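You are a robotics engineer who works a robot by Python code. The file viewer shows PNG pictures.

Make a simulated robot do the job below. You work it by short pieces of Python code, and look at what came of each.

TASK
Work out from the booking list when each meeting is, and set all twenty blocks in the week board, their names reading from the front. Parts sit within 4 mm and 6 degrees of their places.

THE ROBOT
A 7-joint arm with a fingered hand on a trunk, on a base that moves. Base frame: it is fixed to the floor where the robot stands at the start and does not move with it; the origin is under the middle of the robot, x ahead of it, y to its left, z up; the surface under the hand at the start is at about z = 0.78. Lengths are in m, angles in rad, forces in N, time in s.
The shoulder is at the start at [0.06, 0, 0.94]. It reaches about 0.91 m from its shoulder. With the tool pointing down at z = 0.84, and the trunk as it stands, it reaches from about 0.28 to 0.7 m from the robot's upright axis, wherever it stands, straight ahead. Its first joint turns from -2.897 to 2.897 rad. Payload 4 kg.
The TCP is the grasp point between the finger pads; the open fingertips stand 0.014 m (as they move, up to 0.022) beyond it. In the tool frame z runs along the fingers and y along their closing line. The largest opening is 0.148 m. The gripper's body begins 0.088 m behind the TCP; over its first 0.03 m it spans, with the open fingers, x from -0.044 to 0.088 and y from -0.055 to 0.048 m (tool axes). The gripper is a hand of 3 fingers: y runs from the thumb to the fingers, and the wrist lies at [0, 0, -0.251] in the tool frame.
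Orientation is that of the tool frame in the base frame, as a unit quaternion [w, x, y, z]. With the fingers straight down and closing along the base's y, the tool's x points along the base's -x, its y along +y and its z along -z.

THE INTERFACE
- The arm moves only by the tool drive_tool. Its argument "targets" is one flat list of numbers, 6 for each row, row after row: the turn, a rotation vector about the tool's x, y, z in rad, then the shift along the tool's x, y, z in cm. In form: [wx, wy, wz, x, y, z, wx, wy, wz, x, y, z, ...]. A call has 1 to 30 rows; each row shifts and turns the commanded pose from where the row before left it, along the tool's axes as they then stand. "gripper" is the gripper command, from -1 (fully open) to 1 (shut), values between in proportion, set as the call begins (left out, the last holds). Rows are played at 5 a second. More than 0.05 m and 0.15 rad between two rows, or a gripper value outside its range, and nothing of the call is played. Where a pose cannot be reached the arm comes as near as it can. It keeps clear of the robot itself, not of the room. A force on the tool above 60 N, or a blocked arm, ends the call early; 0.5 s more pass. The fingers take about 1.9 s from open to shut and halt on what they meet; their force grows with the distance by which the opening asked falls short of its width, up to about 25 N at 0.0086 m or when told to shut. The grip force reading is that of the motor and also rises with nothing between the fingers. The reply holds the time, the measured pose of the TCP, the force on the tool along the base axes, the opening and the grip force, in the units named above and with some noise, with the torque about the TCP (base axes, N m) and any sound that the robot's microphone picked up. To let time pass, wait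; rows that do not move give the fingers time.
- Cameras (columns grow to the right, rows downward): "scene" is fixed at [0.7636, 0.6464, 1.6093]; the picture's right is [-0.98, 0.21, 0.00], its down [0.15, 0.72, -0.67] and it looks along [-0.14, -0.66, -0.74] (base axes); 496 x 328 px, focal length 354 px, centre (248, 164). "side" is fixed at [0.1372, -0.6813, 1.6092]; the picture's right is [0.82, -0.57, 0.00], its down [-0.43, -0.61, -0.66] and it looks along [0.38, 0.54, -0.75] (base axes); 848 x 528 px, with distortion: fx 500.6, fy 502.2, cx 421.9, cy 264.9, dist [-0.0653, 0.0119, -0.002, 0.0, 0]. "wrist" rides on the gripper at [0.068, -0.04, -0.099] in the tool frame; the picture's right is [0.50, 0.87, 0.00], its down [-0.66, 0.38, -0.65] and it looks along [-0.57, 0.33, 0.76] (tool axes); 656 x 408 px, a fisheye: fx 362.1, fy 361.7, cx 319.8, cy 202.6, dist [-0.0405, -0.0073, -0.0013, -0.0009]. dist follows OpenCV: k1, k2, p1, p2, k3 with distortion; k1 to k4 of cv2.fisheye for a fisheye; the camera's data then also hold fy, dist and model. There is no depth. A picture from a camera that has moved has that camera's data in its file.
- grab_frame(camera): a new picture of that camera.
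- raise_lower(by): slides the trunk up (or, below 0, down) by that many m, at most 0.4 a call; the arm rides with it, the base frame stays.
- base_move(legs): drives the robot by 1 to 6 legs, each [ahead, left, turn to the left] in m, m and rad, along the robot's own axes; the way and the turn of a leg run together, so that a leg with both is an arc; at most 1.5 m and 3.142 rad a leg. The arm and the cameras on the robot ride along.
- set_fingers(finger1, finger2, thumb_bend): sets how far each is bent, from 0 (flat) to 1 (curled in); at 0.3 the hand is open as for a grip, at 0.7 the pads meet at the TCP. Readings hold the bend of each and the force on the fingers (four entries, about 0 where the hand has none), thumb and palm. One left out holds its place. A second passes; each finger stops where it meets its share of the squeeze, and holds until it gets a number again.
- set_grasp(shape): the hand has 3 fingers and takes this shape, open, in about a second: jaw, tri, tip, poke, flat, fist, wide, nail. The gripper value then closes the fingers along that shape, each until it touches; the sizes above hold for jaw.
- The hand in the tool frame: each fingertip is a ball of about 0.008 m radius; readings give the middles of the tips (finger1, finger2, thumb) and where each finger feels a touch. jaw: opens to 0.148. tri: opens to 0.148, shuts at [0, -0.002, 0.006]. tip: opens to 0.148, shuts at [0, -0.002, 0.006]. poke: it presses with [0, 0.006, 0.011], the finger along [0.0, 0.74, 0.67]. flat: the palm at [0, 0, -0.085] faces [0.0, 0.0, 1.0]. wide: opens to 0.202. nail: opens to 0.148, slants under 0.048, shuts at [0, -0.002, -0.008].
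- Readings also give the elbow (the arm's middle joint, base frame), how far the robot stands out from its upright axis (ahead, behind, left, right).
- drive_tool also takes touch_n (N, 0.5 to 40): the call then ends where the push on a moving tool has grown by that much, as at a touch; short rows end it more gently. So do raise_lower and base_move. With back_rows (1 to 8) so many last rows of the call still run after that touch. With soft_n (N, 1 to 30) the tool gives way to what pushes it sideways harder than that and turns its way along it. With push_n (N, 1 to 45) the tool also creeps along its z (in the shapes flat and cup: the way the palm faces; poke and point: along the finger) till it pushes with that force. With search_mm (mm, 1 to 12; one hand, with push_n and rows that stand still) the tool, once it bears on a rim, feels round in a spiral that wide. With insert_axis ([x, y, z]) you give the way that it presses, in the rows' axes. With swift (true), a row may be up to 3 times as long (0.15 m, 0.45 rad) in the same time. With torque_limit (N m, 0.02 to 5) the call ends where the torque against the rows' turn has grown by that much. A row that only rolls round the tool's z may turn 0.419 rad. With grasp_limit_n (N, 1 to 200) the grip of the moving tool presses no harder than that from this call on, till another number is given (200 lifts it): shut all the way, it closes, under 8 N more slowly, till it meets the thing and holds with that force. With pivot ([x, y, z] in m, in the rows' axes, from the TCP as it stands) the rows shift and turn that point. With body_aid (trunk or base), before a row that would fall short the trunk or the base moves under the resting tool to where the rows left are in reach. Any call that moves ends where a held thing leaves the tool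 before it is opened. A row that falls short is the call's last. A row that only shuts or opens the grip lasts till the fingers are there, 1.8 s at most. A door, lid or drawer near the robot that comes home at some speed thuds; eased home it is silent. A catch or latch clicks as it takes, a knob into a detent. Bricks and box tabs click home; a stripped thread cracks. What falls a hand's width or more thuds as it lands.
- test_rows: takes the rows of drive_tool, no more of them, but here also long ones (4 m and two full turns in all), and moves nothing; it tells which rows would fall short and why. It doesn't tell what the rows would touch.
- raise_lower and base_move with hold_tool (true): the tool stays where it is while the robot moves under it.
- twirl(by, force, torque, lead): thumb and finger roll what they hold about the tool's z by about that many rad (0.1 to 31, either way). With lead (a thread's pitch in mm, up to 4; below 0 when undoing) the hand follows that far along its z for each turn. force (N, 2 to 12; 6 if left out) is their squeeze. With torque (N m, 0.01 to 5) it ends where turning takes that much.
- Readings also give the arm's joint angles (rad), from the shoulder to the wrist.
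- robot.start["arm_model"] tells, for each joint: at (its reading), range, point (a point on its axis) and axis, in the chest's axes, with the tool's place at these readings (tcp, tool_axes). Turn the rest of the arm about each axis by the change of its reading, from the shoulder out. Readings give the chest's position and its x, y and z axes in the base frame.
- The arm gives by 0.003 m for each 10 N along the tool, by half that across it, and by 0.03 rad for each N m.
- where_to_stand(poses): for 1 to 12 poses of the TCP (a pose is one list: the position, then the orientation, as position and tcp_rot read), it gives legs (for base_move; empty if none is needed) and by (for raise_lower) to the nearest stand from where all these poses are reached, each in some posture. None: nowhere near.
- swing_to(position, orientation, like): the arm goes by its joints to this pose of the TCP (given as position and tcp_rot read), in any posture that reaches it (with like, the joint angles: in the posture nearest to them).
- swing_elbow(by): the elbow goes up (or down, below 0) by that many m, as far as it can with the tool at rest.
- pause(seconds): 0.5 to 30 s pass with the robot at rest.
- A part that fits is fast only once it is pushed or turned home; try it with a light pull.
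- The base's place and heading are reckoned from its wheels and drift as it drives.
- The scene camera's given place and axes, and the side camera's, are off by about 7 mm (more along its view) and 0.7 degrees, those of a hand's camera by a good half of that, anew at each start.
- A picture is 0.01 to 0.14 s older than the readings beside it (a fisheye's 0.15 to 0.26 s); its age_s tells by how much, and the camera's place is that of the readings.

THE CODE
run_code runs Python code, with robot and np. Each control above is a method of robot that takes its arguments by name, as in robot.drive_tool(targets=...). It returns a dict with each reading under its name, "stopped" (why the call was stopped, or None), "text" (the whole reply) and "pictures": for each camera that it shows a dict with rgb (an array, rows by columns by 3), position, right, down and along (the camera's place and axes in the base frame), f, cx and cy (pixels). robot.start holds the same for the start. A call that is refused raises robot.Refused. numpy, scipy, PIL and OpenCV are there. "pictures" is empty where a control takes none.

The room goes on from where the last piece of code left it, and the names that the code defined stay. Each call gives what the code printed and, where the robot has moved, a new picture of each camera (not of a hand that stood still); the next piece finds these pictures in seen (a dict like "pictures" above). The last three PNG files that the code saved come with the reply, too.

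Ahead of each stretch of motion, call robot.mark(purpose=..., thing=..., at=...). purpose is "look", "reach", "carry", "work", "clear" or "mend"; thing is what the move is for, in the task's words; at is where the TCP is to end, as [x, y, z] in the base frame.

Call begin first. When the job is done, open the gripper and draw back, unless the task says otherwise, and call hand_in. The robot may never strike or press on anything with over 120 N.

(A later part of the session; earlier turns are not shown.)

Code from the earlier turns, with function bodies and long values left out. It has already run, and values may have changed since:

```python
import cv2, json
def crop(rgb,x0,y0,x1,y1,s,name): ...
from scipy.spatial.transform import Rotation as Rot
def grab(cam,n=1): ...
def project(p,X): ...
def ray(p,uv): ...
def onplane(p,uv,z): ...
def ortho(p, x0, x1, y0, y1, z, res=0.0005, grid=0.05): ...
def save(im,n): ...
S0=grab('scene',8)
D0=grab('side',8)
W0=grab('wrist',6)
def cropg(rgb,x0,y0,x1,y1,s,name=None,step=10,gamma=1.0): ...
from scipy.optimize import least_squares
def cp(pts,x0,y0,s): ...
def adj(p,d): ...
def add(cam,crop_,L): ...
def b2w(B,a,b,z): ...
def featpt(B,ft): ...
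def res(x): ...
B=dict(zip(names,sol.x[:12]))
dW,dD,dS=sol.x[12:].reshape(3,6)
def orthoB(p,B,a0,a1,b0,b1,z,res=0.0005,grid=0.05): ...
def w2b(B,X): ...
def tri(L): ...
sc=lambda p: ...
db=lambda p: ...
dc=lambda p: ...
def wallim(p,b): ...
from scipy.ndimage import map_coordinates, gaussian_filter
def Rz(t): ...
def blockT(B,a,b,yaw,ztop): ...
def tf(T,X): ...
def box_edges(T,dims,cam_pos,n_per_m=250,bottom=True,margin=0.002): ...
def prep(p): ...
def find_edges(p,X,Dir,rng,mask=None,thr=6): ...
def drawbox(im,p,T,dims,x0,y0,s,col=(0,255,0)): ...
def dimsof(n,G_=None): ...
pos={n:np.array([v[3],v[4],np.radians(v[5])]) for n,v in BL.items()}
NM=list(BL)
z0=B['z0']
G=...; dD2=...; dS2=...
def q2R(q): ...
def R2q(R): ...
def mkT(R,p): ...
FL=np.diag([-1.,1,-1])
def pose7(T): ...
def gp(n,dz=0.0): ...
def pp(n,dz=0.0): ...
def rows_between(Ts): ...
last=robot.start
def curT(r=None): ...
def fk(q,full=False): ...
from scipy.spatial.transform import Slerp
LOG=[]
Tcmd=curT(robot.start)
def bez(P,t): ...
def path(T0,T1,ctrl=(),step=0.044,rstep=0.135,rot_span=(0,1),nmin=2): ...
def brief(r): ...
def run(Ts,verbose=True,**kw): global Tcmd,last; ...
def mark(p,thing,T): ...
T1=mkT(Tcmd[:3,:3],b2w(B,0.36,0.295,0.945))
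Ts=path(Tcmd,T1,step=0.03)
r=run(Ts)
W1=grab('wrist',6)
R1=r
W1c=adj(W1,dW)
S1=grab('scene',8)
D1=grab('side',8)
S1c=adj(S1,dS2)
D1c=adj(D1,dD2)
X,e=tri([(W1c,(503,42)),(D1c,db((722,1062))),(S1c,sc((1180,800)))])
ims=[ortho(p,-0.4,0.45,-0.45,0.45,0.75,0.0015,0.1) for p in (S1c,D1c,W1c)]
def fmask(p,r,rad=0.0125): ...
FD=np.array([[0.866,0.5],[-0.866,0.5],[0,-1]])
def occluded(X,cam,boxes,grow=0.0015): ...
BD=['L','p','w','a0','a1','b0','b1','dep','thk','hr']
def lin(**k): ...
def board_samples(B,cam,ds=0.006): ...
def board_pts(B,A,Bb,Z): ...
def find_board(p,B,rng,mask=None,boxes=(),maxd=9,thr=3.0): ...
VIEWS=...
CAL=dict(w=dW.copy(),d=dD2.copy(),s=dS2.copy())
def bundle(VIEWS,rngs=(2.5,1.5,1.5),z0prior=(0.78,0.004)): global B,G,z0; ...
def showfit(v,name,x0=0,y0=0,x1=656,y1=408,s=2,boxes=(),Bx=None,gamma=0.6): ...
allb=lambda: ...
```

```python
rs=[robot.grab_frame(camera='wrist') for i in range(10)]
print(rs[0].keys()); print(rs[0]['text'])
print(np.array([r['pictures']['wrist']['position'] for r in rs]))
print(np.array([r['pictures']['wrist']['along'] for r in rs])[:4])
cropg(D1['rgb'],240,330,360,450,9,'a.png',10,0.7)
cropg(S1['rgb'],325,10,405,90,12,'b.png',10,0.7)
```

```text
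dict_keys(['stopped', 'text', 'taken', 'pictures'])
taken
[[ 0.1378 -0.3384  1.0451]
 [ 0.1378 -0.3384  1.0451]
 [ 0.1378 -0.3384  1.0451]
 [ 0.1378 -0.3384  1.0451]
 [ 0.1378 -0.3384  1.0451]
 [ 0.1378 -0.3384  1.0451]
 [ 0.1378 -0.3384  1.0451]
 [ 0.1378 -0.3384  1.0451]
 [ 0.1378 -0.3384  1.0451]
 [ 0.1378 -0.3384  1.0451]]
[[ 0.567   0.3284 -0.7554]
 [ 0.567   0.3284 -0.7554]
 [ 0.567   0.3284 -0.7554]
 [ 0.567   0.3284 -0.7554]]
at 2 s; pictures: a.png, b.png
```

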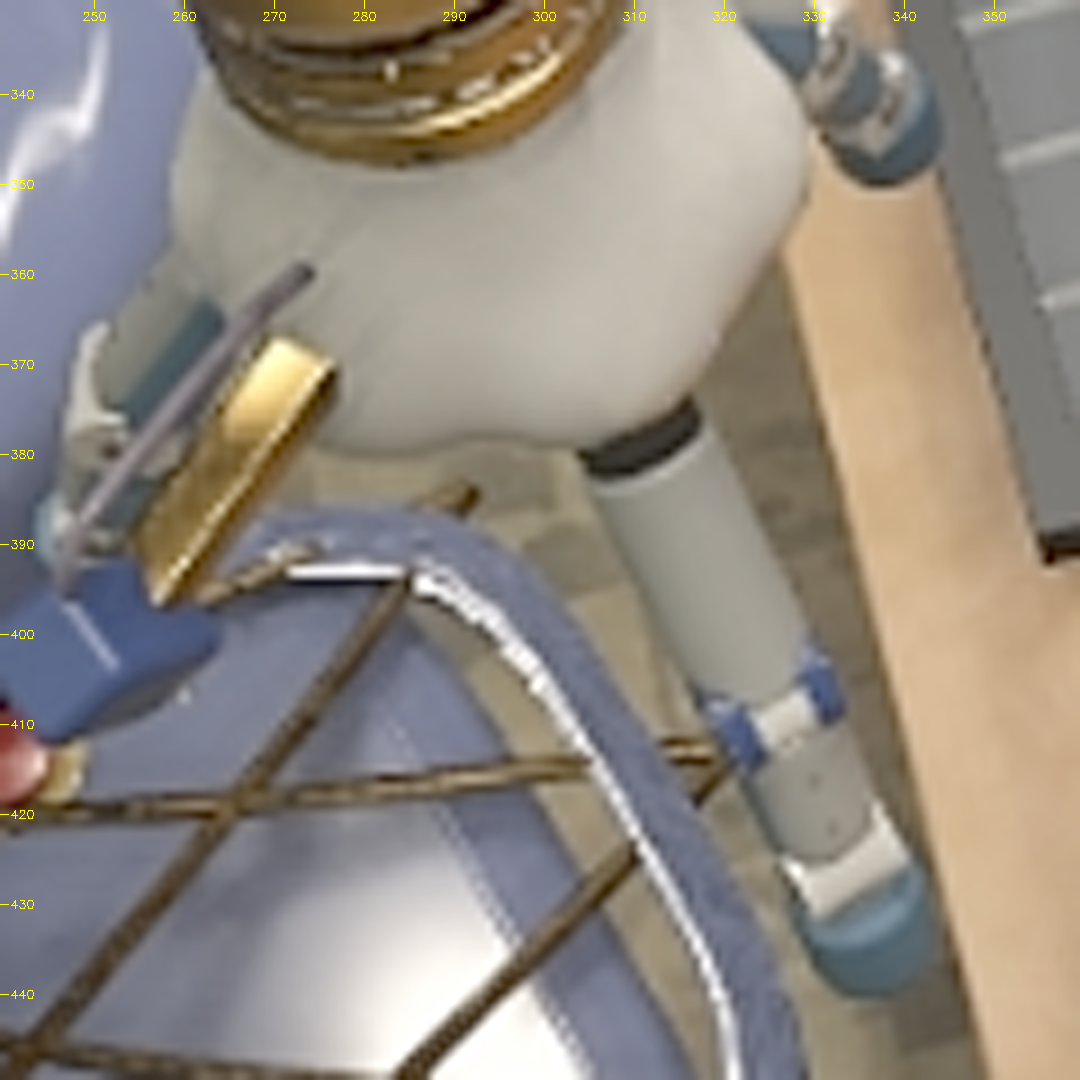

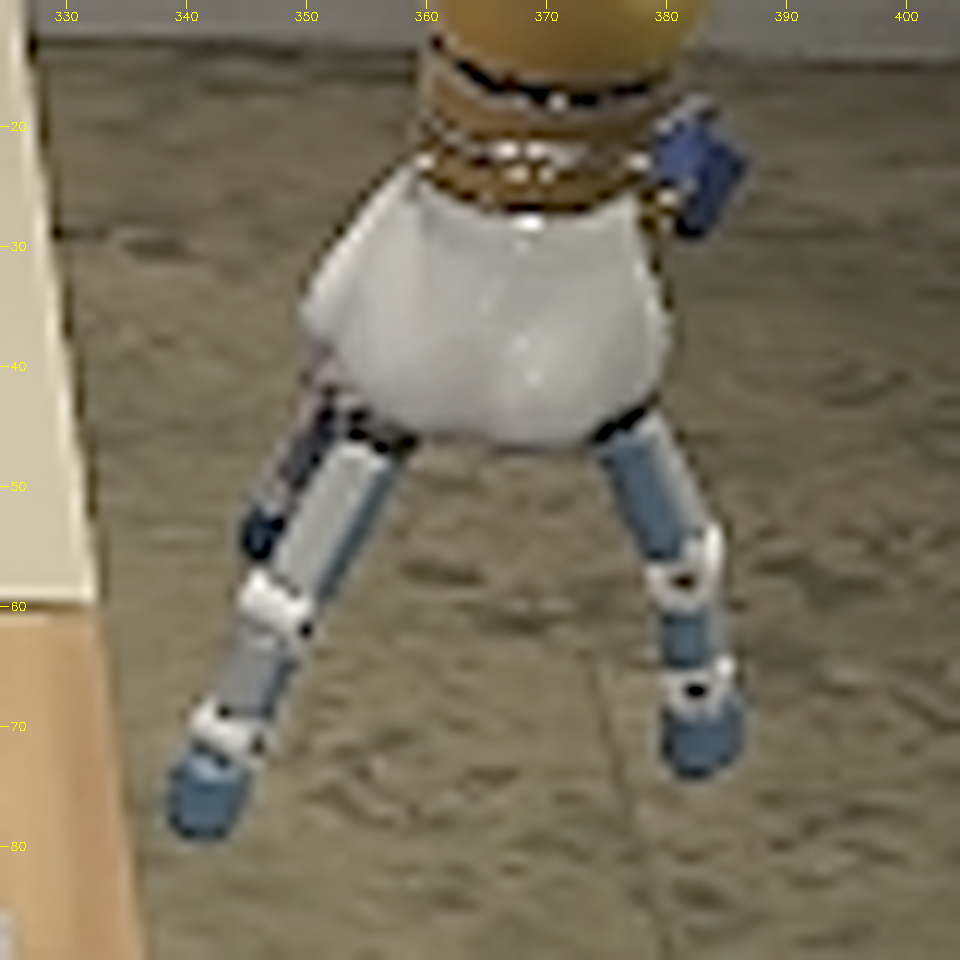

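```python
def camT(p):
    R=np.array([p['right'],p['down'],p['along']]).T; u,_,vt=np.linalg.svd(R); return mkT(u@vt,p['position'])
_T0=mkT(q2R(robot.start['tcp_rot']),[0.3273,-0.2229,0.9683])
MOUNT=np.linalg.inv(_T0)@camT(robot.start['pictures']['wrist'])
def toolT(p): return camT(p)@np.linalg.inv(MOUNT)
def gcmd(r_): return float(1-2*(2*(r_-0.008))/0.148)
def look(n=4):
    p=grab('wrist',n); T=toolT(p); r=dict(last); r.pop('pictures',None); r['position']=list(T[:3,3]); r['tcp_rot']=R2q(T[:3,:3]); prep(p)
    return dict(p=p,r=r,T=T,blocks=[])
VIEWS[1]['r']=dict(R1,position=list(toolT(W1)[:3,3]))
def graspT(n,dx=0.0,dy=0.0077,dz=0.009):
    T=blockT(B,*pos[n],z0+G['H']); return mkT(T[:3,:3]@FL,tf(T,[dx,dy,dz]))
def up(T,h): T=T.copy(); T[2,3]+=h; return T
Th=up(graspT('LEGAL'),0.04)
Ts=path(Tcmd,Th,ctrl=[Th[:3,3]+[0,0,0.06]])
print(len(Ts),robot.test_rows(targets=rows_between(Ts))['text'])
mark('reach','LEGAL block',graspT('LEGAL'))
r=run(Ts,gripper=gcmd(0.040)); print(r['fingertips'],r['joint angles'])
v=look(); print((v['T'][:3,3]-Th[:3,3])*1000, np.degrees(Rot.from_matrix(v['T'][:3,:3]@Th[:3,:3].T).as_rotvec()))
showfit(v,'a.png',boxes=allb())
cropg(grab('side',4)['rgb'],330,340,470,490,7,'b.png',10,0.7);
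```

```text
18 every row is in reach
fingertips at the last pose, as now bent (base frame): [[0.351, -0.335, 0.839], [0.298, -0.467, 0.839], [0.21, -0.355, 0.839]]
t=5.9 pos=[0.2872, -0.3853, 0.844] F=[0.5, 0.0, -0.2] w=0.0634 gf=0.1 bend=[0.53, 0.53, 0.53] ff=[0.1, 0.0, 0.0, 0.0, 0.0, 0.0] stop=None err mm [ 0.2  0.4 -0.6] deg [ 0.1   0.06 -0.01]
[[0.0342, 0.0201, 0.0052], [-0.0342, 0.0206, 0.0061], [0.0, -0.0403, 0.0064]] [0.457, 0.468, -0.752, 1.775, 0.363, 1.045, -0.96]
[ 0.31277351 -0.81420287  0.41070306] [0.09633415 0.1492718  0.11741107]
at 6 s; pictures: scene, wrist, side, a.png, b.png
```

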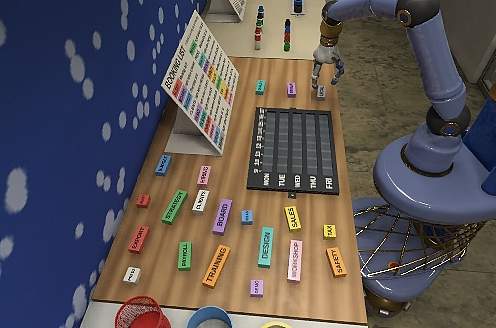

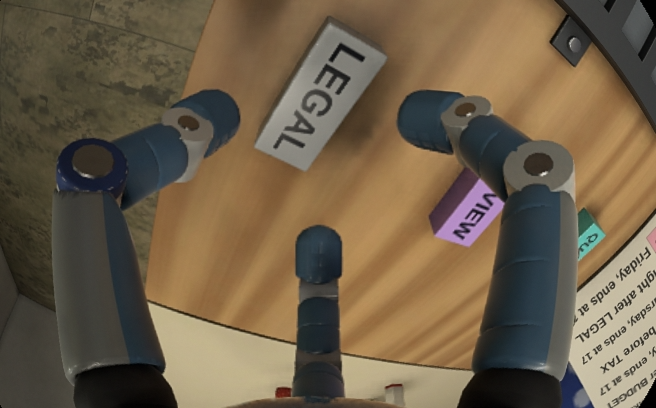

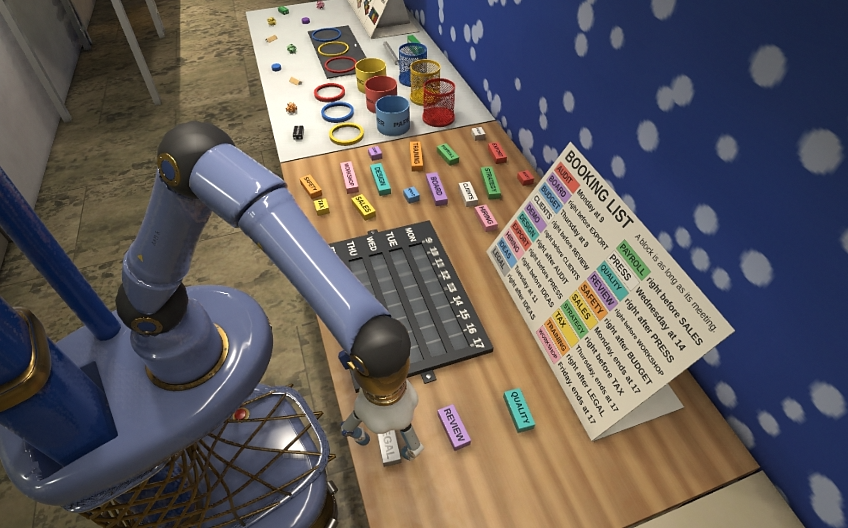

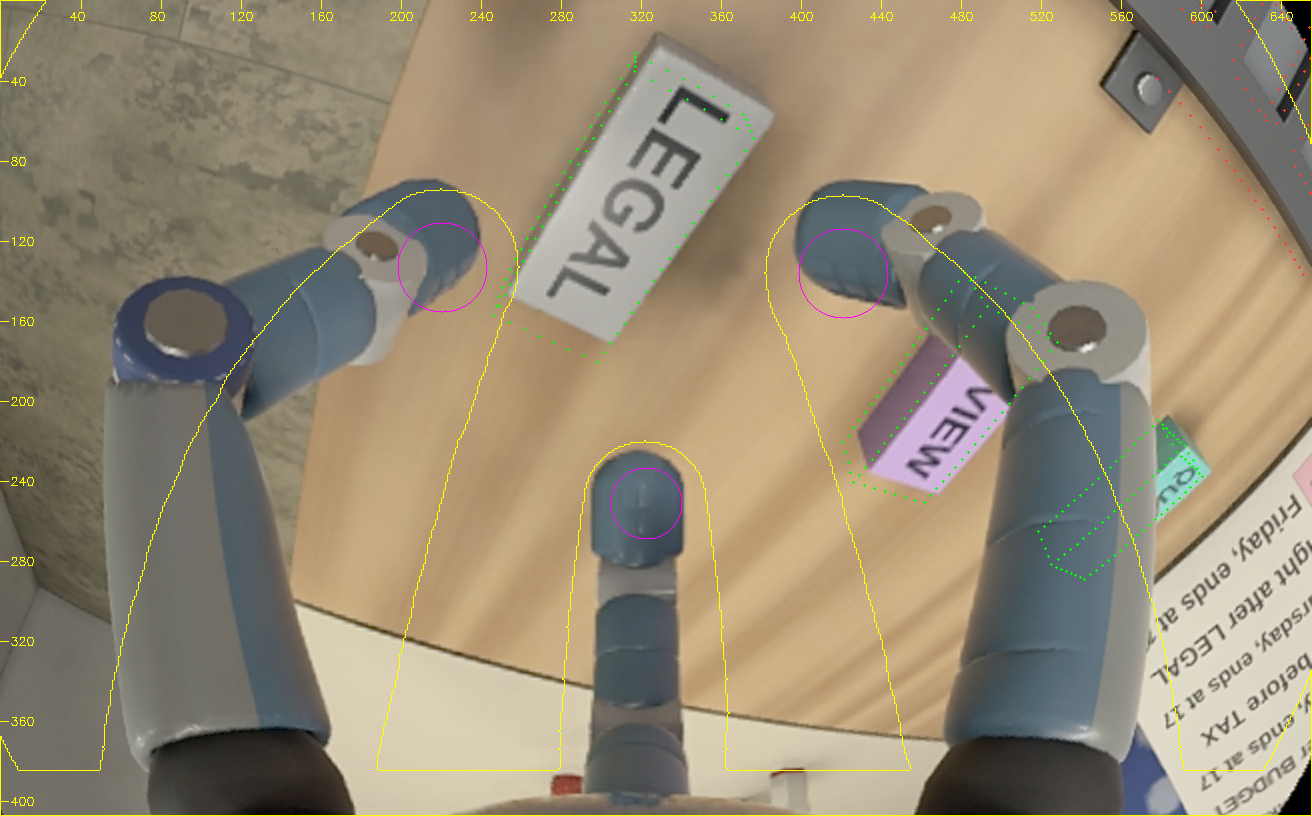

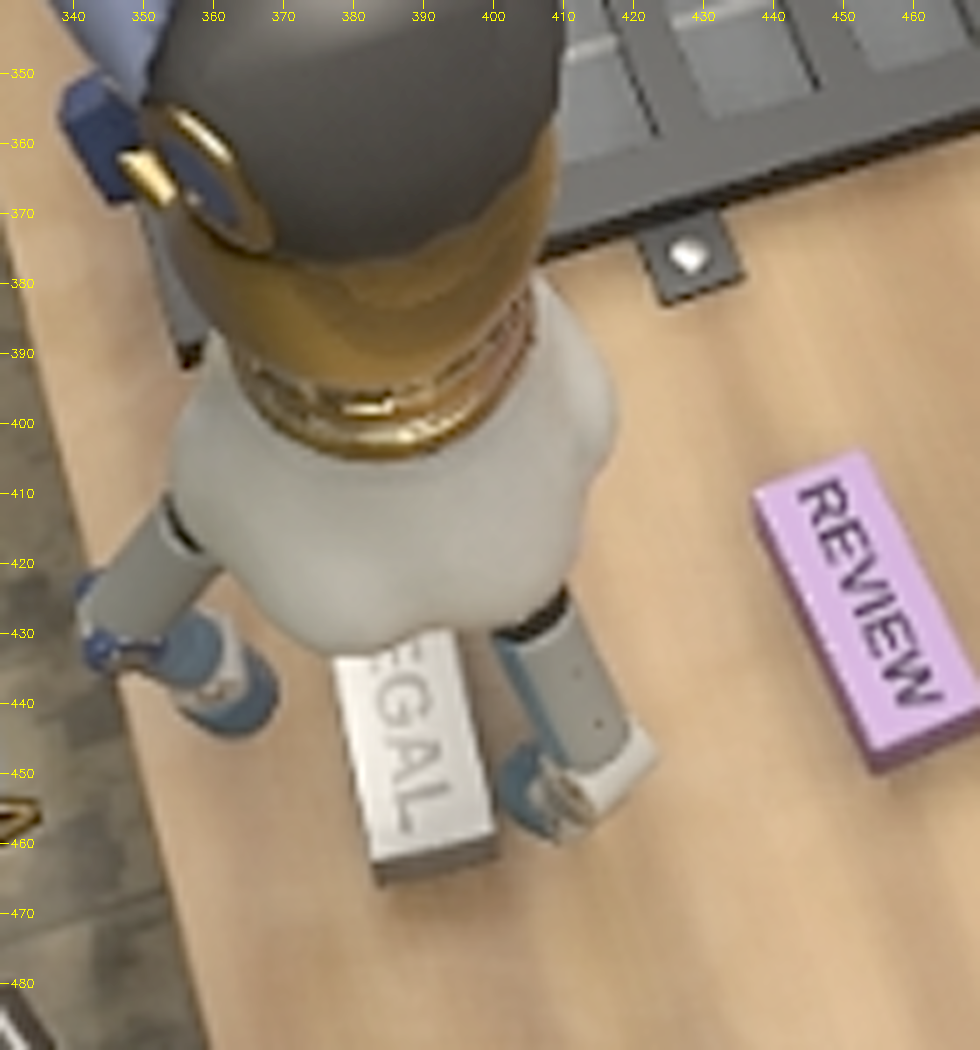

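```python
def tool_cam(): 
    p=dict(W0); p.pop('_im',None); p['position']=MOUNT[:3,3].copy(); p['right'],p['down'],p['along']=MOUNT[:3,:3].T; return adj(p,CAL['w'])
def on_x(px,x):
    p=tool_cam(); d=ray(p,px)[0]; return p['position']+d*(x-p['position'][0])/d[0]
def fjoints(r_):
    t=(r_-0.040)/0.042
    return [(0.040,-0.088),(PIP0[0]+t*(PIP1[0]-PIP0[0]),PIP0[1]+t*(PIP1[1]-PIP0[1])),(DIP0[0]+t*(DIP1[0]-DIP0[0]),DIP0[1]+t*(DIP1[1]-DIP0[1])),(r_,0.007)]
f_=lambda px,x:(lambda X:(-X[1],X[2]))(on_x(px,x))
PIP0,PIP1,DIP0,DIP1=f_((93,161),0.0105),f_((75,161),0.0105),f_((188,123),0.0095),f_((97,86),0.0095)
print(PIP0,PIP1,DIP0,DIP1)
def fmask(p,r,rad=0.0115):
    pc=tool_cam(); m=np.zeros(p['rgb'].shape[:2],np.uint8)
    for k,tip in enumerate(r['fingertips']):
        J=np.array(fjoints(np.dot(tip[:2],FD[k])))
        for a,b in zip(J[:-1],J[1:]):
            for t in np.linspace(0,1,10):
                c=a+(b-a)*t; X=np.r_[FD[k]*c[0],c[1]]; uv=project(pc,X); d=np.linalg.norm(X-pc['position'])
                cv2.circle(m,(int(uv[0]),int(uv[1])),int(362*rad/d*1.08)+3,1,-1)
        X=np.r_[FD[k]*J[1][0],J[1][1]]; uv=project(pc,X); cv2.circle(m,(int(uv[0]),int(uv[1])),int(362*0.0145/np.linalg.norm(X-pc['position']))+2,1,-1)
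    m[388:]=1
    yy,xx=np.mgrid[:m.shape[0],:m.shape[1]]; m[np.hypot(xx-320,yy-203)>360]=1
    return m>0
# first guess of the hand camera's shift from LEGAL's corners in the close view
T=blockT(B,*pos['LEGAL'],z0+G['H']); dm=dimsof('LEGAL')
cor=tf(T,np.array([[-.5,.5,0],[.5,-.5,0],[.5,.5,0],[-.5,-.5,-1]])*dm); px=cp([(773,115),(513,295),(608,343),(657,31)],0,0,2)
def f3(d):
    Rw=camT(W0)[:3,:3]; sh=Rw@d   # the scene moves with the shift of the first views
    return (project(adj(v['p'],CAL['w']+np.r_[d,0,0,0]),cor+sh)-px).ravel().tolist()+list(d/0.01)
s3=least_squares(f3,np.zeros(3),x_scale=0.001); print(s3.x,s3.fun.round(1))
d=s3.x; sh=camT(W0)[:3,:3]@d
CAL['w'][:3]+=d; B['x']+=sh[0];B['y']+=sh[1];B['zt']+=sh[2]; z0+=sh[2]
CAL['d'][:3]+=camT(D0)[:3,:3].T@sh; CAL['s'][:3]+=camT(S0)[:3,:3].T@sh
v['blocks']=['LEGAL','REVIEW']; VIEWS.append(v)
bundle(VIEWS,(3,2,1.5))
showfit(v,'a.png',boxes=allb())
```

```text
(0.0664676397300763, -0.04159508239908623) (0.07039644948577199, -0.04405379316985631) (0.05071020238112921, -0.010234720088736604) (0.0832096536998376, -0.011237821438061332)
[-0.00014651  0.00330378  0.00285985] [ 1.  -0.2 -2.5  0.5  2.8  0.6 -1.3 -0.4 -0.   0.3  0.3]
rng 3 n 6428 med px 0.136
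rng 2 n 6471 med px 0.128
rng 1.5 n 6462 med px 0.128
{'x': (0.5983, 0.0003), 'y': (-0.0372, 0.0005), 'th': (-0.2954, 0.001), 'zt': (0.7913, 0.0019), 'L': (0.2907, 0.0004), 'p': (0.0463, 0.0001), 'w': (0.0313, 0.0001), 'a0': (0.0633, 0.0004), 'a1': (0.019, 0.0003), 'b0': (0.0416, 0.0002), 'b1': (0.0139, 0.0002), 'dep': (0.0064, 0.0001), 'thk': (0.0139, 0.0003), 'hr': (0.0362, 0.0001)} z0 0.7775
{'gap': 0.0002, 'W': 0.0298, 'H': 0.0181}
{'w': array([ 0.0001,  0.002 ,  0.0009,  0.001 , -0.0019, -0.0011]), 'd': array([ 0.0007,  0.0002, -0.0012, -0.001 ,  0.007 ,  0.0062]), 's': array([-0.0111,  0.0066, -0.0066, -0.0005, -0.0086,  0.0045])} [0.0003 0.0012 0.0014 0.0006 0.001  0.0008]
at 6 s; pictures: a.png
```

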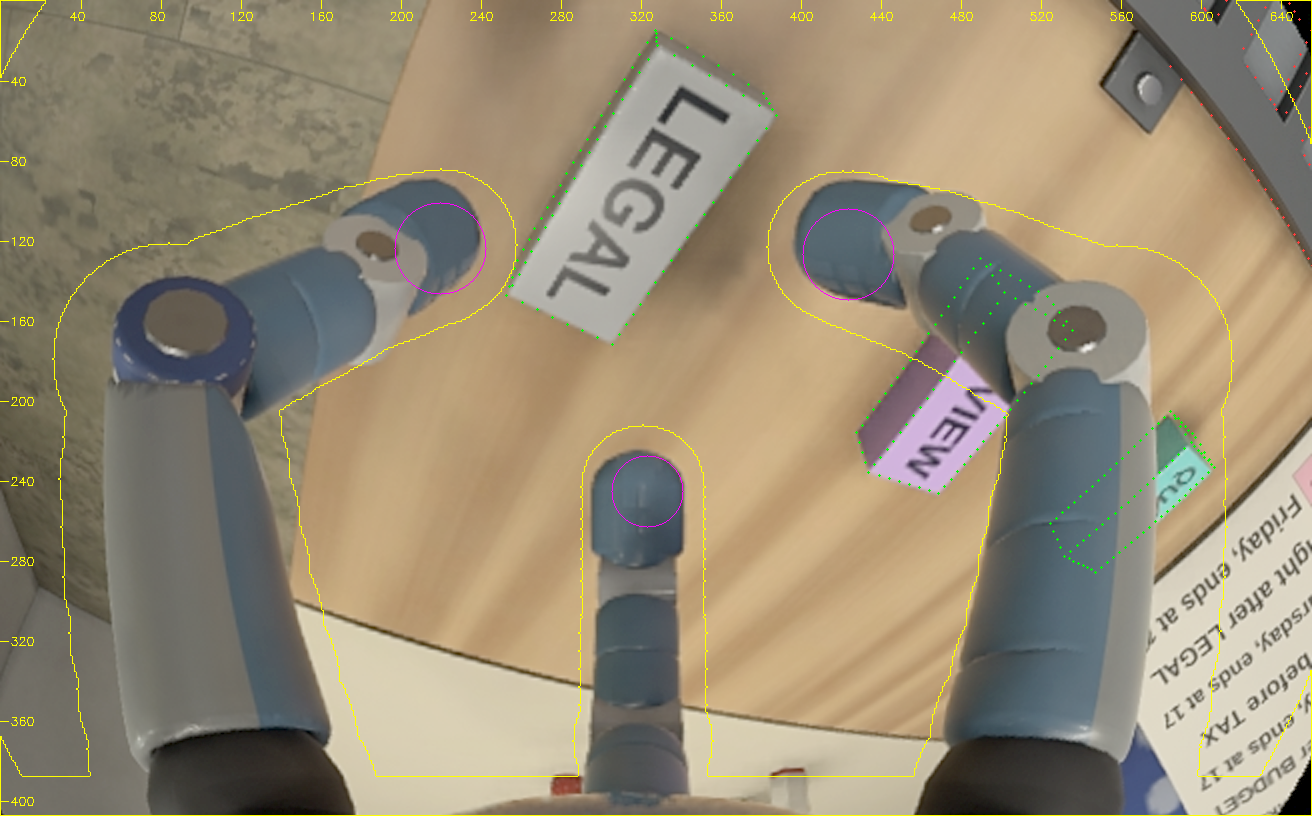

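```python
def contrast(p,q,n):
    g=prep(p).mean(2); a=map_coordinates(g,[(q+1.5*n)[:,1],(q+1.5*n)[:,0]],order=1,mode='nearest'); b=map_coordinates(g,[(q-1.5*n)[:,1],(q-1.5*n)[:,0]],order=1,mode='nearest')
    return (a-b)/(a+b+1e-6)
BIAS=dict(w=0.,d=0.,s=0.)
def vcam(v,cal=None,dv=None):
    c=v.get('cam','w'); cal=CAL[c] if cal is None else cal
    if c!='w': return adj(v['p'],cal)
    dv=v.get('dv',np.zeros(6)) if dv is None else dv
    T=toolT(v['p'])@mkT(Rot.from_rotvec(dv[3:]).as_matrix(),dv[:3])@MOUNT
    q=dict(v['p']); q['position']=T[:3,3]; q['right'],q['down'],q['along']=T[:3,:3].T; return adj(q,cal)
def bundle(VIEWS,rngs=(2.5,1.5,1.5),z0prior=(0.78,0.004)):
    global B,G,z0
    bk=['x','y','th','zt']+BD; nb=len(bk); wi=[i for i,v in enumerate(VIEWS) if v.get('cam','w')=='w']
    for rng in rngs:
        E=[];EB=[]
        for vi,v in enumerate(VIEWS):
            c=v.get('cam','w'); p=vcam(v); m=fmask(p,v['r']) if c=='w' else None; k_=1.5 if c=='w' else 1
            bx={n:(blockT(B,*pos[n],z0+G['H']),dimsof(n)) for n in NM}
            if v.get('board',True):
                e=find_board(p,B,rng*k_,m,list(bx.values())+v.get('occ',[])); e['c']=contrast(p,e['q'],e['n'])*(e['pol']!=2); EB.append((vi,c,e))
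            for n in v['blocks']:
                T,dm=bx[n]; U,Dd,K=box_edges(T,dm,p['position'],350 if c=='w' else 120); X=tf(T,U*dm)
                q,nn,ok=find_edges(p,X,Dd@T[:3,:3].T,rng*k_,m); ok&=~occluded(X,p['position'],[b for k,b in bx.items() if k!=n])
                E.append((vi,c,NM.index(n),U[ok],q[ok],nn[ok],contrast(p,q[ok],nn[ok])))
        o=nb+24; o2=o+60
        def unpack(x):
            Bx=dict(B); Bx.update(zip(bk,x[:nb])); Gx=dict(gap=x[nb],W=x[nb+1],H=x[nb+2]); C={'w':x[nb+3:nb+9],'d':x[nb+9:nb+15],'s':x[nb+15:nb+21]}
            return Bx,Gx,C,dict(zip('wds',x[nb+21:o]*1000)),x[o:o2].reshape(-1,3),dict(zip(wi,x[o2:].reshape(-1,6)))
        def f(x):
            Bx,Gx,C,bi,PP,DV=unpack(x); z=Bx['zt']-Bx['thk']; ps=[vcam(v,C[v.get('cam','w')],DV.get(i)) for i,v in enumerate(VIEWS)]; r=[]
            for vi,c,e in EB: r.append((((project(ps[vi],board_pts(Bx,e['A'],e['B'],e['Z']))-e['q'])*e['n']).sum(1)-bi[c]*e['c'])*e['w']/0.4)
            for vi,c,k,U,q,nn,ct in E: r.append((((project(ps[vi],tf(blockT(Bx,*PP[k],z+Gx['H']),U*dimsof(NM[k],Gx)))-q)*nn).sum(1)-bi[c]*ct)/0.5)
            sw=np.r_[[0.0025]*3,[0.004]*3]; sf=np.r_[[0.005]*3,[0.008]*3]; sv=np.r_[[0.0005]*3,[0.002]*3]
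            pr=3*np.r_[C['w']/sw,C['d']/sf,C['s']/sf,(z-z0prior[0])/z0prior[1],(Bx['hr']-0.036)/0.00003,(Bx['p']-0.046)/0.00003,np.concatenate([DV[i]/sv for i in wi])]
            return np.r_[np.concatenate(r),pr],len(pr)
        x=np.r_[[B[k] for k in bk],G['gap'],G['W'],G['H'],CAL['w'],CAL['d'],CAL['s'],[BIAS[c]/1000 for c in 'wds'],np.concatenate([pos[n] for n in NM]),np.concatenate([VIEWS[i].get('dv',np.zeros(6)) for i in wi])]
        for it in range(4):
            r0,npr=f(x); J=np.stack([(f(x+1e-6*e)[0]-r0)/1e-6 for e in np.eye(len(x))],1); w=1/(1+(r0/1.5)**2); w[-npr:]=1
            Hh=J.T@(J*w[:,None])+1e-3*np.eye(len(x)); x=x-np.linalg.solve(Hh,J.T@(w*r0))
        B,G,C,bi,PP,DV=unpack(x); CAL.update(C); BIAS.update(bi); z0=B['zt']-B['thk']
        for i in wi: VIEWS[i]['dv']=DV[i]
        for k,n in enumerate(NM): pos[n]=PP[k].copy()
        print('rng',rng,'n',len(r0),'med px',np.median(abs(r0)).round(2)*0.4)
    sd=np.sqrt(np.diag(np.linalg.inv(Hh)))*3
    print({k:(round(B[k],4),round(s,4)) for k,s in zip(bk,sd)},'z0',round(z0,4)); print({k:round(v,4) for k,v in G.items()},BIAS); print({k:v.round(4) for k,v in CAL.items()},sd[nb+3:nb+9].round(4))
    print({i:(DV[i]*1000).round(1) for i in wi})
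bundle(VIEWS,(2,1.5))
def showfit(v,name,x0=0,y0=0,x1=656,y1=408,s=2,boxes=(),Bx=None,gamma=0.6,mask=False):
    Bx=Bx or B; c=v.get('cam','w'); p=vcam(v); im=cropg(p['rgb'],x0,y0,x1,y1,s,None,40,gamma)
    A,Bb,Z,d,pol=board_samples(Bx,p['position']); X=board_pts(Bx,A,Bb,Z); X=X[((X-p['position'])@p['along']>0.02)&~occluded(X,p['position'],boxes,0)]
    for u,w in project(p,X): cv2.circle(im,(int(round((u-x0+0.5)*s-0.5)),int(round((w-y0+0.5)*s-0.5))),1,(255,60,60),-1)
    for T,dm in boxes:
        if (T[:3,3]-p['position'])@p['along']>0.03: drawbox(im,p,T,dm,x0,y0,s)
    if c=='w':
        if mask:
            m=cv2.resize(fmask(p,v['r'])[y0:y1,x0:x1].astype(np.uint8),None,fx=s,fy=s,interpolation=cv2.INTER_NEAREST)
            cs,_=cv2.findContours(m,cv2.RETR_LIST,cv2.CHAIN_APPROX_NONE); cv2.drawContours(im,cs,-1,(255,255,0),1)
        pc=tool_cam()
        for tip in v['r']['fingertips']:
            u,w=project(pc,np.array(tip)); cv2.circle(im,(int((u-x0+0.5)*s),int((w-y0+0.5)*s)),int(s*362*0.008/np.linalg.norm(tip-pc['position'])),(255,0,255),1)
    if name: save(im,name)
    return im
showfit(v,'a.png',230,0,420,190,6,boxes=allb())
print((graspT('LEGAL')[:3,3]-Tcmd[:3,3])*1000)
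```

```text
rng 2 n 6926 med px 0.11599999999999999
rng 1.5 n 6881 med px 0.11599999999999999
{'x': (0.5952, 0.0009), 'y': (-0.0381, 0.001), 'th': (-0.2928, 0.0025), 'zt': (0.794, 0.0019), 'L': (0.2888, 0.0005), 'p': (0.046, 0.0), 'w': (0.0312, 0.0001), 'a0': (0.0623, 0.0004), 'a1': (0.0189, 0.0003), 'b0': (0.0413, 0.0003), 'b1': (0.0138, 0.0002), 'dep': (0.0071, 0.0003), 'thk': (0.0146, 0.0003), 'hr': (0.036, 0.0)} z0 0.7794
{'gap': 0.0009, 'W': 0.0295, 'H': 0.0183} {'w': 0.4121793637860553, 'd': -0.2041517861315452, 's': -0.008635681366134521}
{'w': array([-0.0002,  0.0025,  0.0006,  0.0007,  0.0002, -0.004 ]), 'd': array([ 0.001 , -0.0002,  0.0022, -0.0014,  0.0052,  0.0041]), 's': array([-0.0072,  0.0041, -0.0007, -0.0008, -0.0096,  0.0019])} [0.0005 0.0013 0.0014 0.0014 0.002  0.0021]
{0: array([ 0.5, -0.1,  0. ,  1.1,  0.4,  0.7]), 1: array([-0.5,  0.2,  0.3, -0.3,  0.1,  2.1]), 4: array([-0.1, -0. , -0.3, -0.1, -0.5, -3.6])}
[  3.46281991   2.73331247 -37.94090669]
at 6 s; pictures: a.png
```

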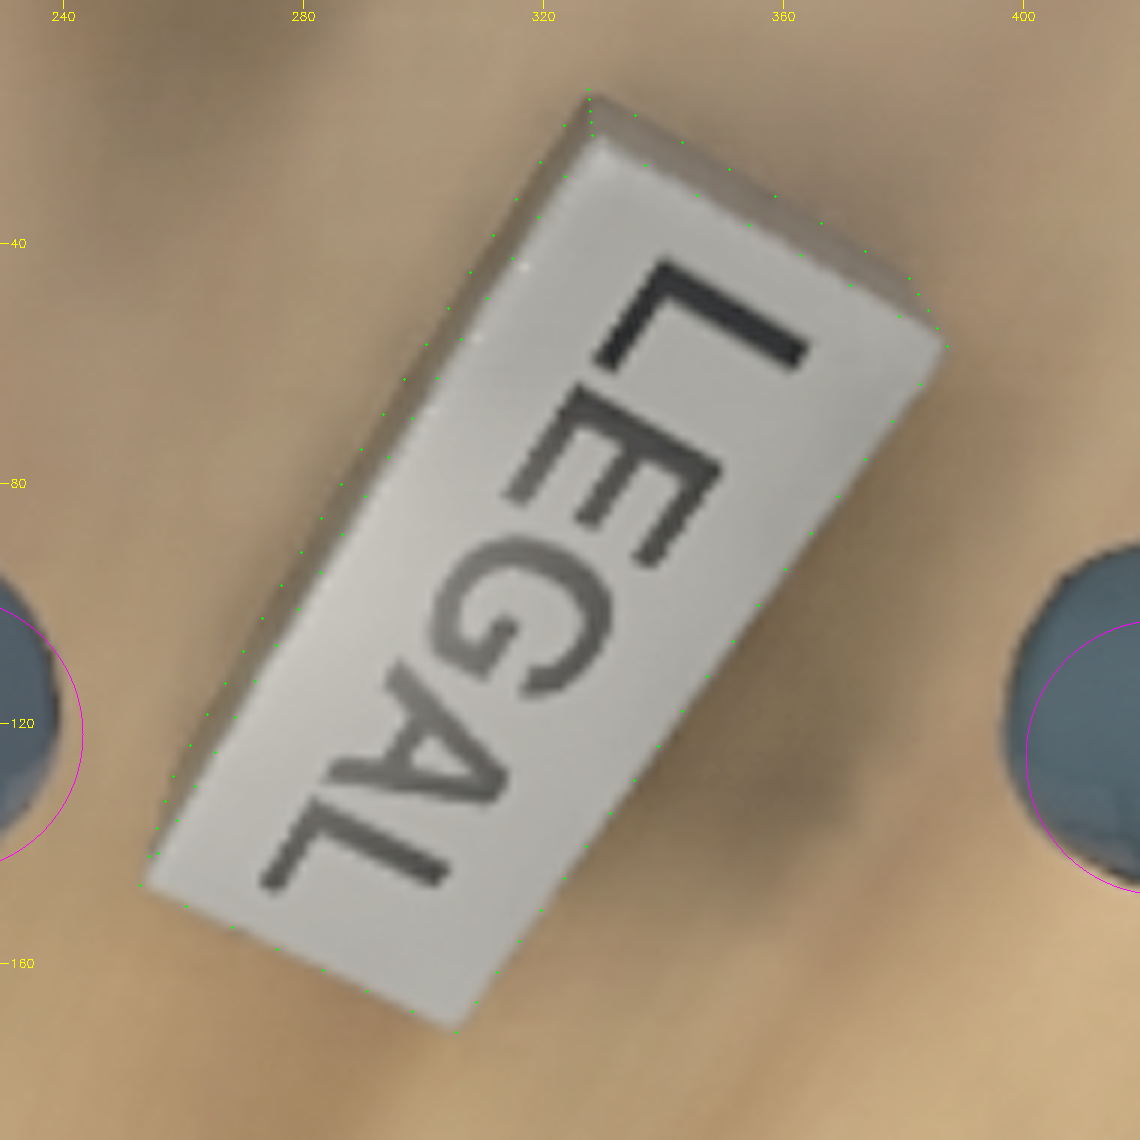

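```python
Tg=graspT('LEGAL'); Tg[2,3]=z0+0.021
Ts=path(Tcmd,Tg,ctrl=[Tg[:3,3]+[0,0,0.02]],step=0.015)
r=run(Ts)
Ts=[up(Tcmd,-0.001*i) for i in range(14)]
r=run(Ts,touch_n=2.0); print(r['text'])
v2=look(); print(v2['T'][:3,3])
showfit(v2,'a.png',140,20,520,330,3,boxes=allb());
```

```text
t=7.4 pos=[0.2912, -0.3829, 0.7997] F=[-0.6, -0.2, -0.4] w=0.0634 gf=0.1 bend=[0.53, 0.53, 0.53] ff=[0.0, 0.0, 0.1, 0.0, 0.1, 0.1] stop=None err mm [ 0.7  0.1 -0.7] deg [ 0.1   0.06 -0.1 ]
t=9.5 pos=[0.2901, -0.3839, 0.7962] F=[-0.2, -0.3, 0.6] w=0.0637 gf=0.1 bend=[0.53, 0.53, 0.53] ff=[0.3, 0.5, 0.2, 0.0, 0.0, 0.0] stop=stopped in row 8: the force on the tool changed by as much as was asked; the commanded pose now lies on the row's line, as far along as the tool got err mm [-0.4 -0.9  8.8] deg [ 0.1   0.06 -0.26]
time: 9.5
position: [0.2901, -0.3839, 0.7962]
tcp_rot: [-0.001, 0.831, 0.557, 0.0]
ft_force: [-0.2, -0.3, 0.6]
ft_torque: [0.05, 0.0, -0.01]
grip_width: 0.0637
finger_force: 0.1
shape: jaw
bend: [0.53, 0.53, 0.53]
finger forces: [0.3, 0.5, 0.2, 0.0, 0.0, 0.0]
fingertips: [[0.0342, 0.0201, 0.0052], [-0.0342, 0.0206, 0.0061], [0.0, -0.0403, 0.0064]]
touch: [-, [-0.034, 0.0202, 0.0151], -]
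joint angles: [0.469, 0.548, -0.724, 1.834, 0.445, 0.932, -1.007]
elbow: [0.2278, -0.1114, 1.2115]
joints allow a turn about the tool's z of: [4.538, -3.142]
trunk travel left (down, up): [-0.375, 0.215]
robot x, y, heading: [0.0001, -0.0023, 0.006]
stands out: [0.355, 0.285, 0.322, 0.458]
chest position: [-0.0003, 0.0001, 0.9399]
chest axes: [[1.0, 0.0, 0.0], [0.0, 1.0, 0.0], [0.0, 0.0, 1.0]]
stopped in row 8: the force on the tool changed by as much as was asked; the commanded pose now lies on the row's line, as far along as the tool got
[ 0.29106997 -0.38279598  0.79553789]
at 9 s; pictures: scene, wrist, side, a.png
```

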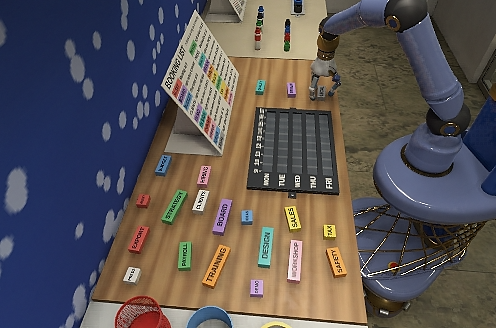

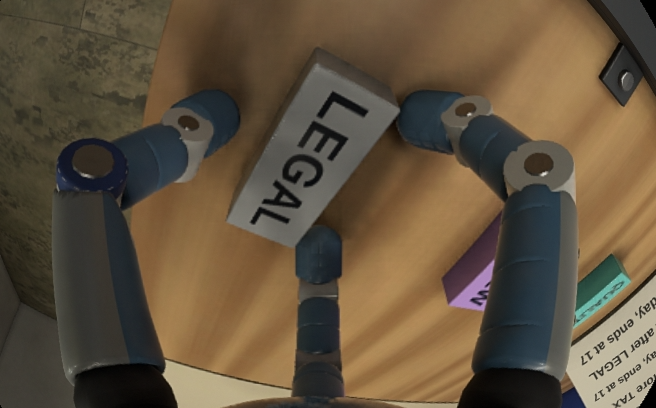

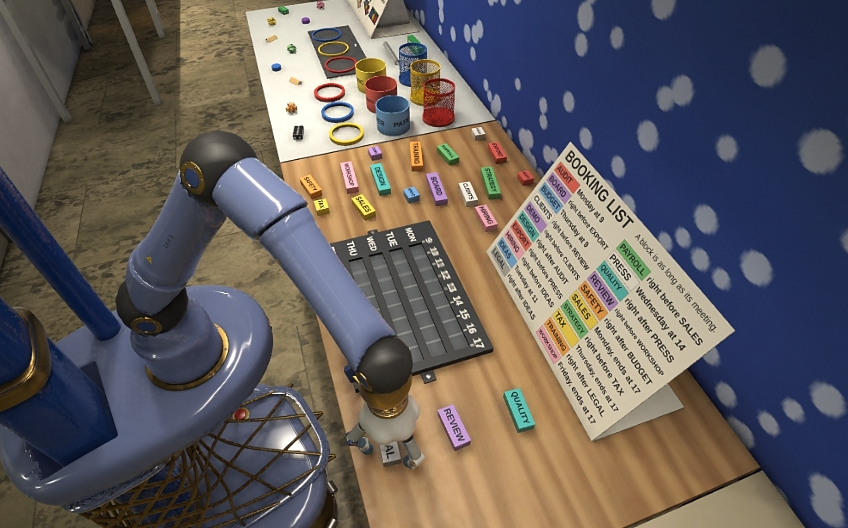

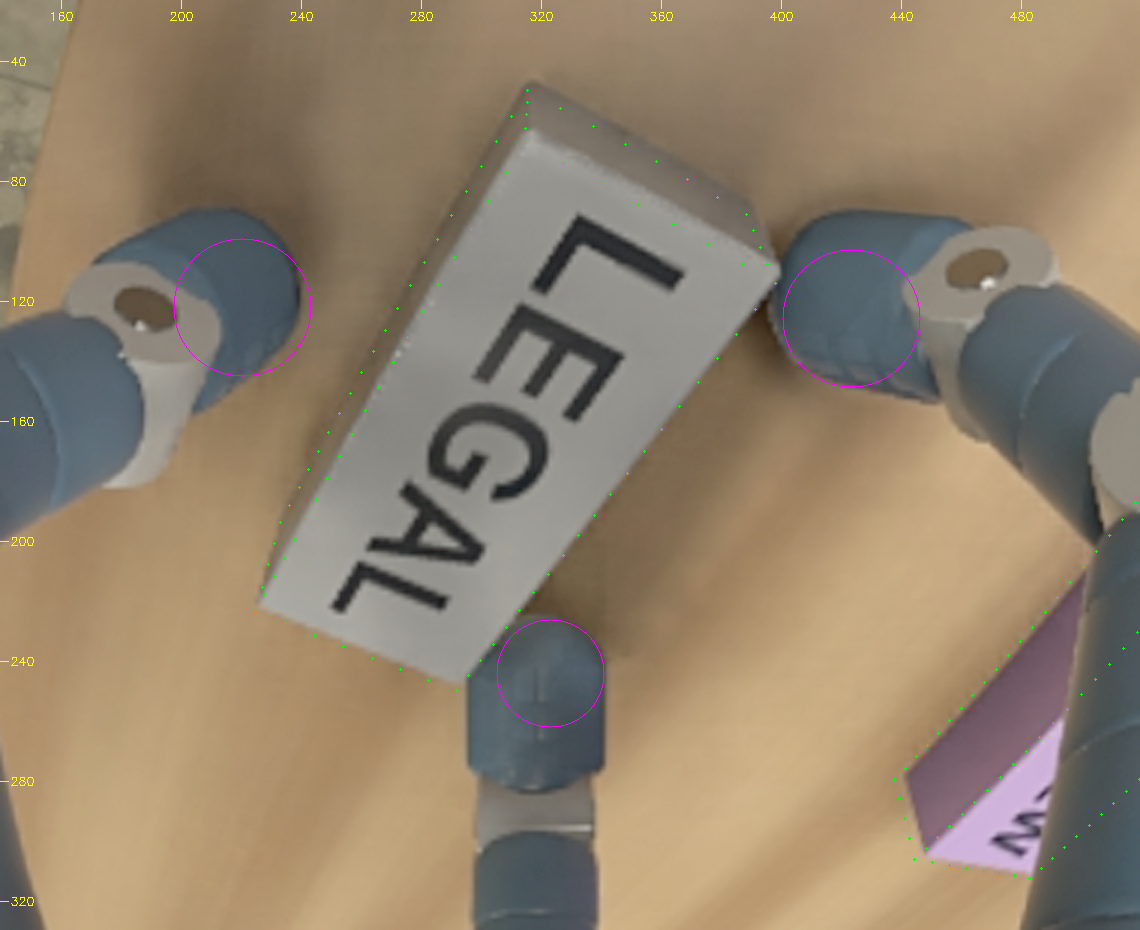

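```python
v2['blocks']=['LEGAL','REVIEW']; VIEWS.append(v2)
Tcmd=mkT(Tg[:3,:3],[Tg[0,3],Tg[1,3],0.7958])
mark('reach','LEGAL block',up(Tcmd,0.0042))
r=run([Tcmd,up(Tcmd,0.0042)])
r=run([Tcmd,Tcmd],gripper=1.0,grasp_limit_n=8); print(r['text'])
v3=look(); print(v3['T'][:3,3])
bundle(VIEWS,(2,1.5),z0prior=(0.7803,0.0005))
showfit(v3,'a.png',140,20,520,330,3,boxes=allb());
```

```text
t=10.1 pos=[0.2894, -0.3842, 0.7995] F=[-0.1, -0.1, 0.1] w=0.0634 gf=0.0 bend=[0.53, 0.52, 0.53] ff=[0.0, 0.1, 0.0, 0.0, 0.0, 0.0] stop=None err mm [-1.1 -1.2 -0.5] deg [ 0.1   0.06 -0.26]
t=11.6 pos=[0.2894, -0.3842, 0.7995] F=[0.2, 0.4, 0.4] w=0.0401 gf=8.0 bend=[0.6, 0.59, 0.58] ff=[1.7, 1.3, 0.1, 0.0, 2.9, 0.0] stop=None err mm [-1.1 -1.2 -0.5] deg [ 0.1   0.06 -0.26]
time: 11.6
position: [0.2894, -0.3842, 0.7995]
tcp_rot: [-0.001, 0.831, 0.557, 0.0]
ft_force: [0.2, 0.4, 0.4]
mean force: [-0.12, 0.11, 0.21]
ft_torque: [0.0, 0.05, 0.01]
grip_width: 0.0401
finger_force: 8.0
shape: jaw
bend: [0.6, 0.59, 0.58]
finger forces: [1.7, 1.3, 0.1, 0.0, 2.9, 0.0]
fingertips: [[0.0217, 0.0138, 0.0066], [-0.0241, 0.0155, 0.0066], [0.0002, -0.0293, 0.0053]]
touch: [[0.0213, 0.0071, 0.0058], [-0.0231, 0.0075, 0.0057], [-0.0002, -0.0224, 0.0057]]
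joint angles: [0.469, 0.543, -0.728, 1.824, 0.438, 0.944, -1.002]
elbow: [0.2255, -0.1095, 1.2132]
joints allow a turn about the tool's z of: [4.538, -3.142]
trunk travel left (down, up): [-0.375, 0.215]
robot x, y, heading: [0.0001, -0.0023, 0.006]
stands out: [0.348, 0.285, 0.321, 0.452]
chest position: [-0.0003, 0.0001, 0.9399]
chest axes: [[1.0, 0.0, 0.0], [0.0, 1.0, 0.0], [0.0, 0.0, 1.0]]
[ 0.29039138 -0.38354579  0.80052346]
rng 2 n 7027 med px 0.12
rng 1.5 n 7027 med px 0.12
{'x': (0.5955, 0.0008), 'y': (-0.0376, 0.001), 'th': (-0.2927, 0.0025), 'zt': (0.7948, 0.0006), 'L': (0.2888, 0.0005), 'p': (0.046, 0.0), 'w': (0.0312, 0.0001), 'a0': (0.0623, 0.0004), 'a1': (0.0189, 0.0003), 'b0': (0.0413, 0.0003), 'b1': (0.0138, 0.0002), 'dep': (0.0071, 0.0003), 'thk': (0.0145, 0.0003), 'hr': (0.036, 0.0)} z0 0.7803
{'gap': 0.001, 'W': 0.0295, 'H': 0.0183} {'w': 0.4022609928236689, 'd': -0.2109399488330658, 's': -0.0061508684531267335}
{'w': array([ 0.    ,  0.0034,  0.0007,  0.0007,  0.0003, -0.0039]), 'd': array([ 0.0012, -0.001 ,  0.0023, -0.0013,  0.005 ,  0.0041]), 's': array([-0.0072,  0.0039, -0.0013, -0.0008, -0.0098,  0.0019])} [0.0004 0.0005 0.0005 0.0014 0.002  0.0021]
{0: array([ 0.6, -0.1, -0.1,  1.1,  0.2,  0.5]), 1: array([-0.5,  0.2,  0.1, -0.2, -0.2,  1.9]), 4: array([ 0.7, -0.3, -0.5, -0.5,  0.2, -4.9]), 5: array([-0.9,  0.2,  0.4,  0.3, -0.1,  1.8])}
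at 12 s; pictures: scene, wrist, side, a.png
```

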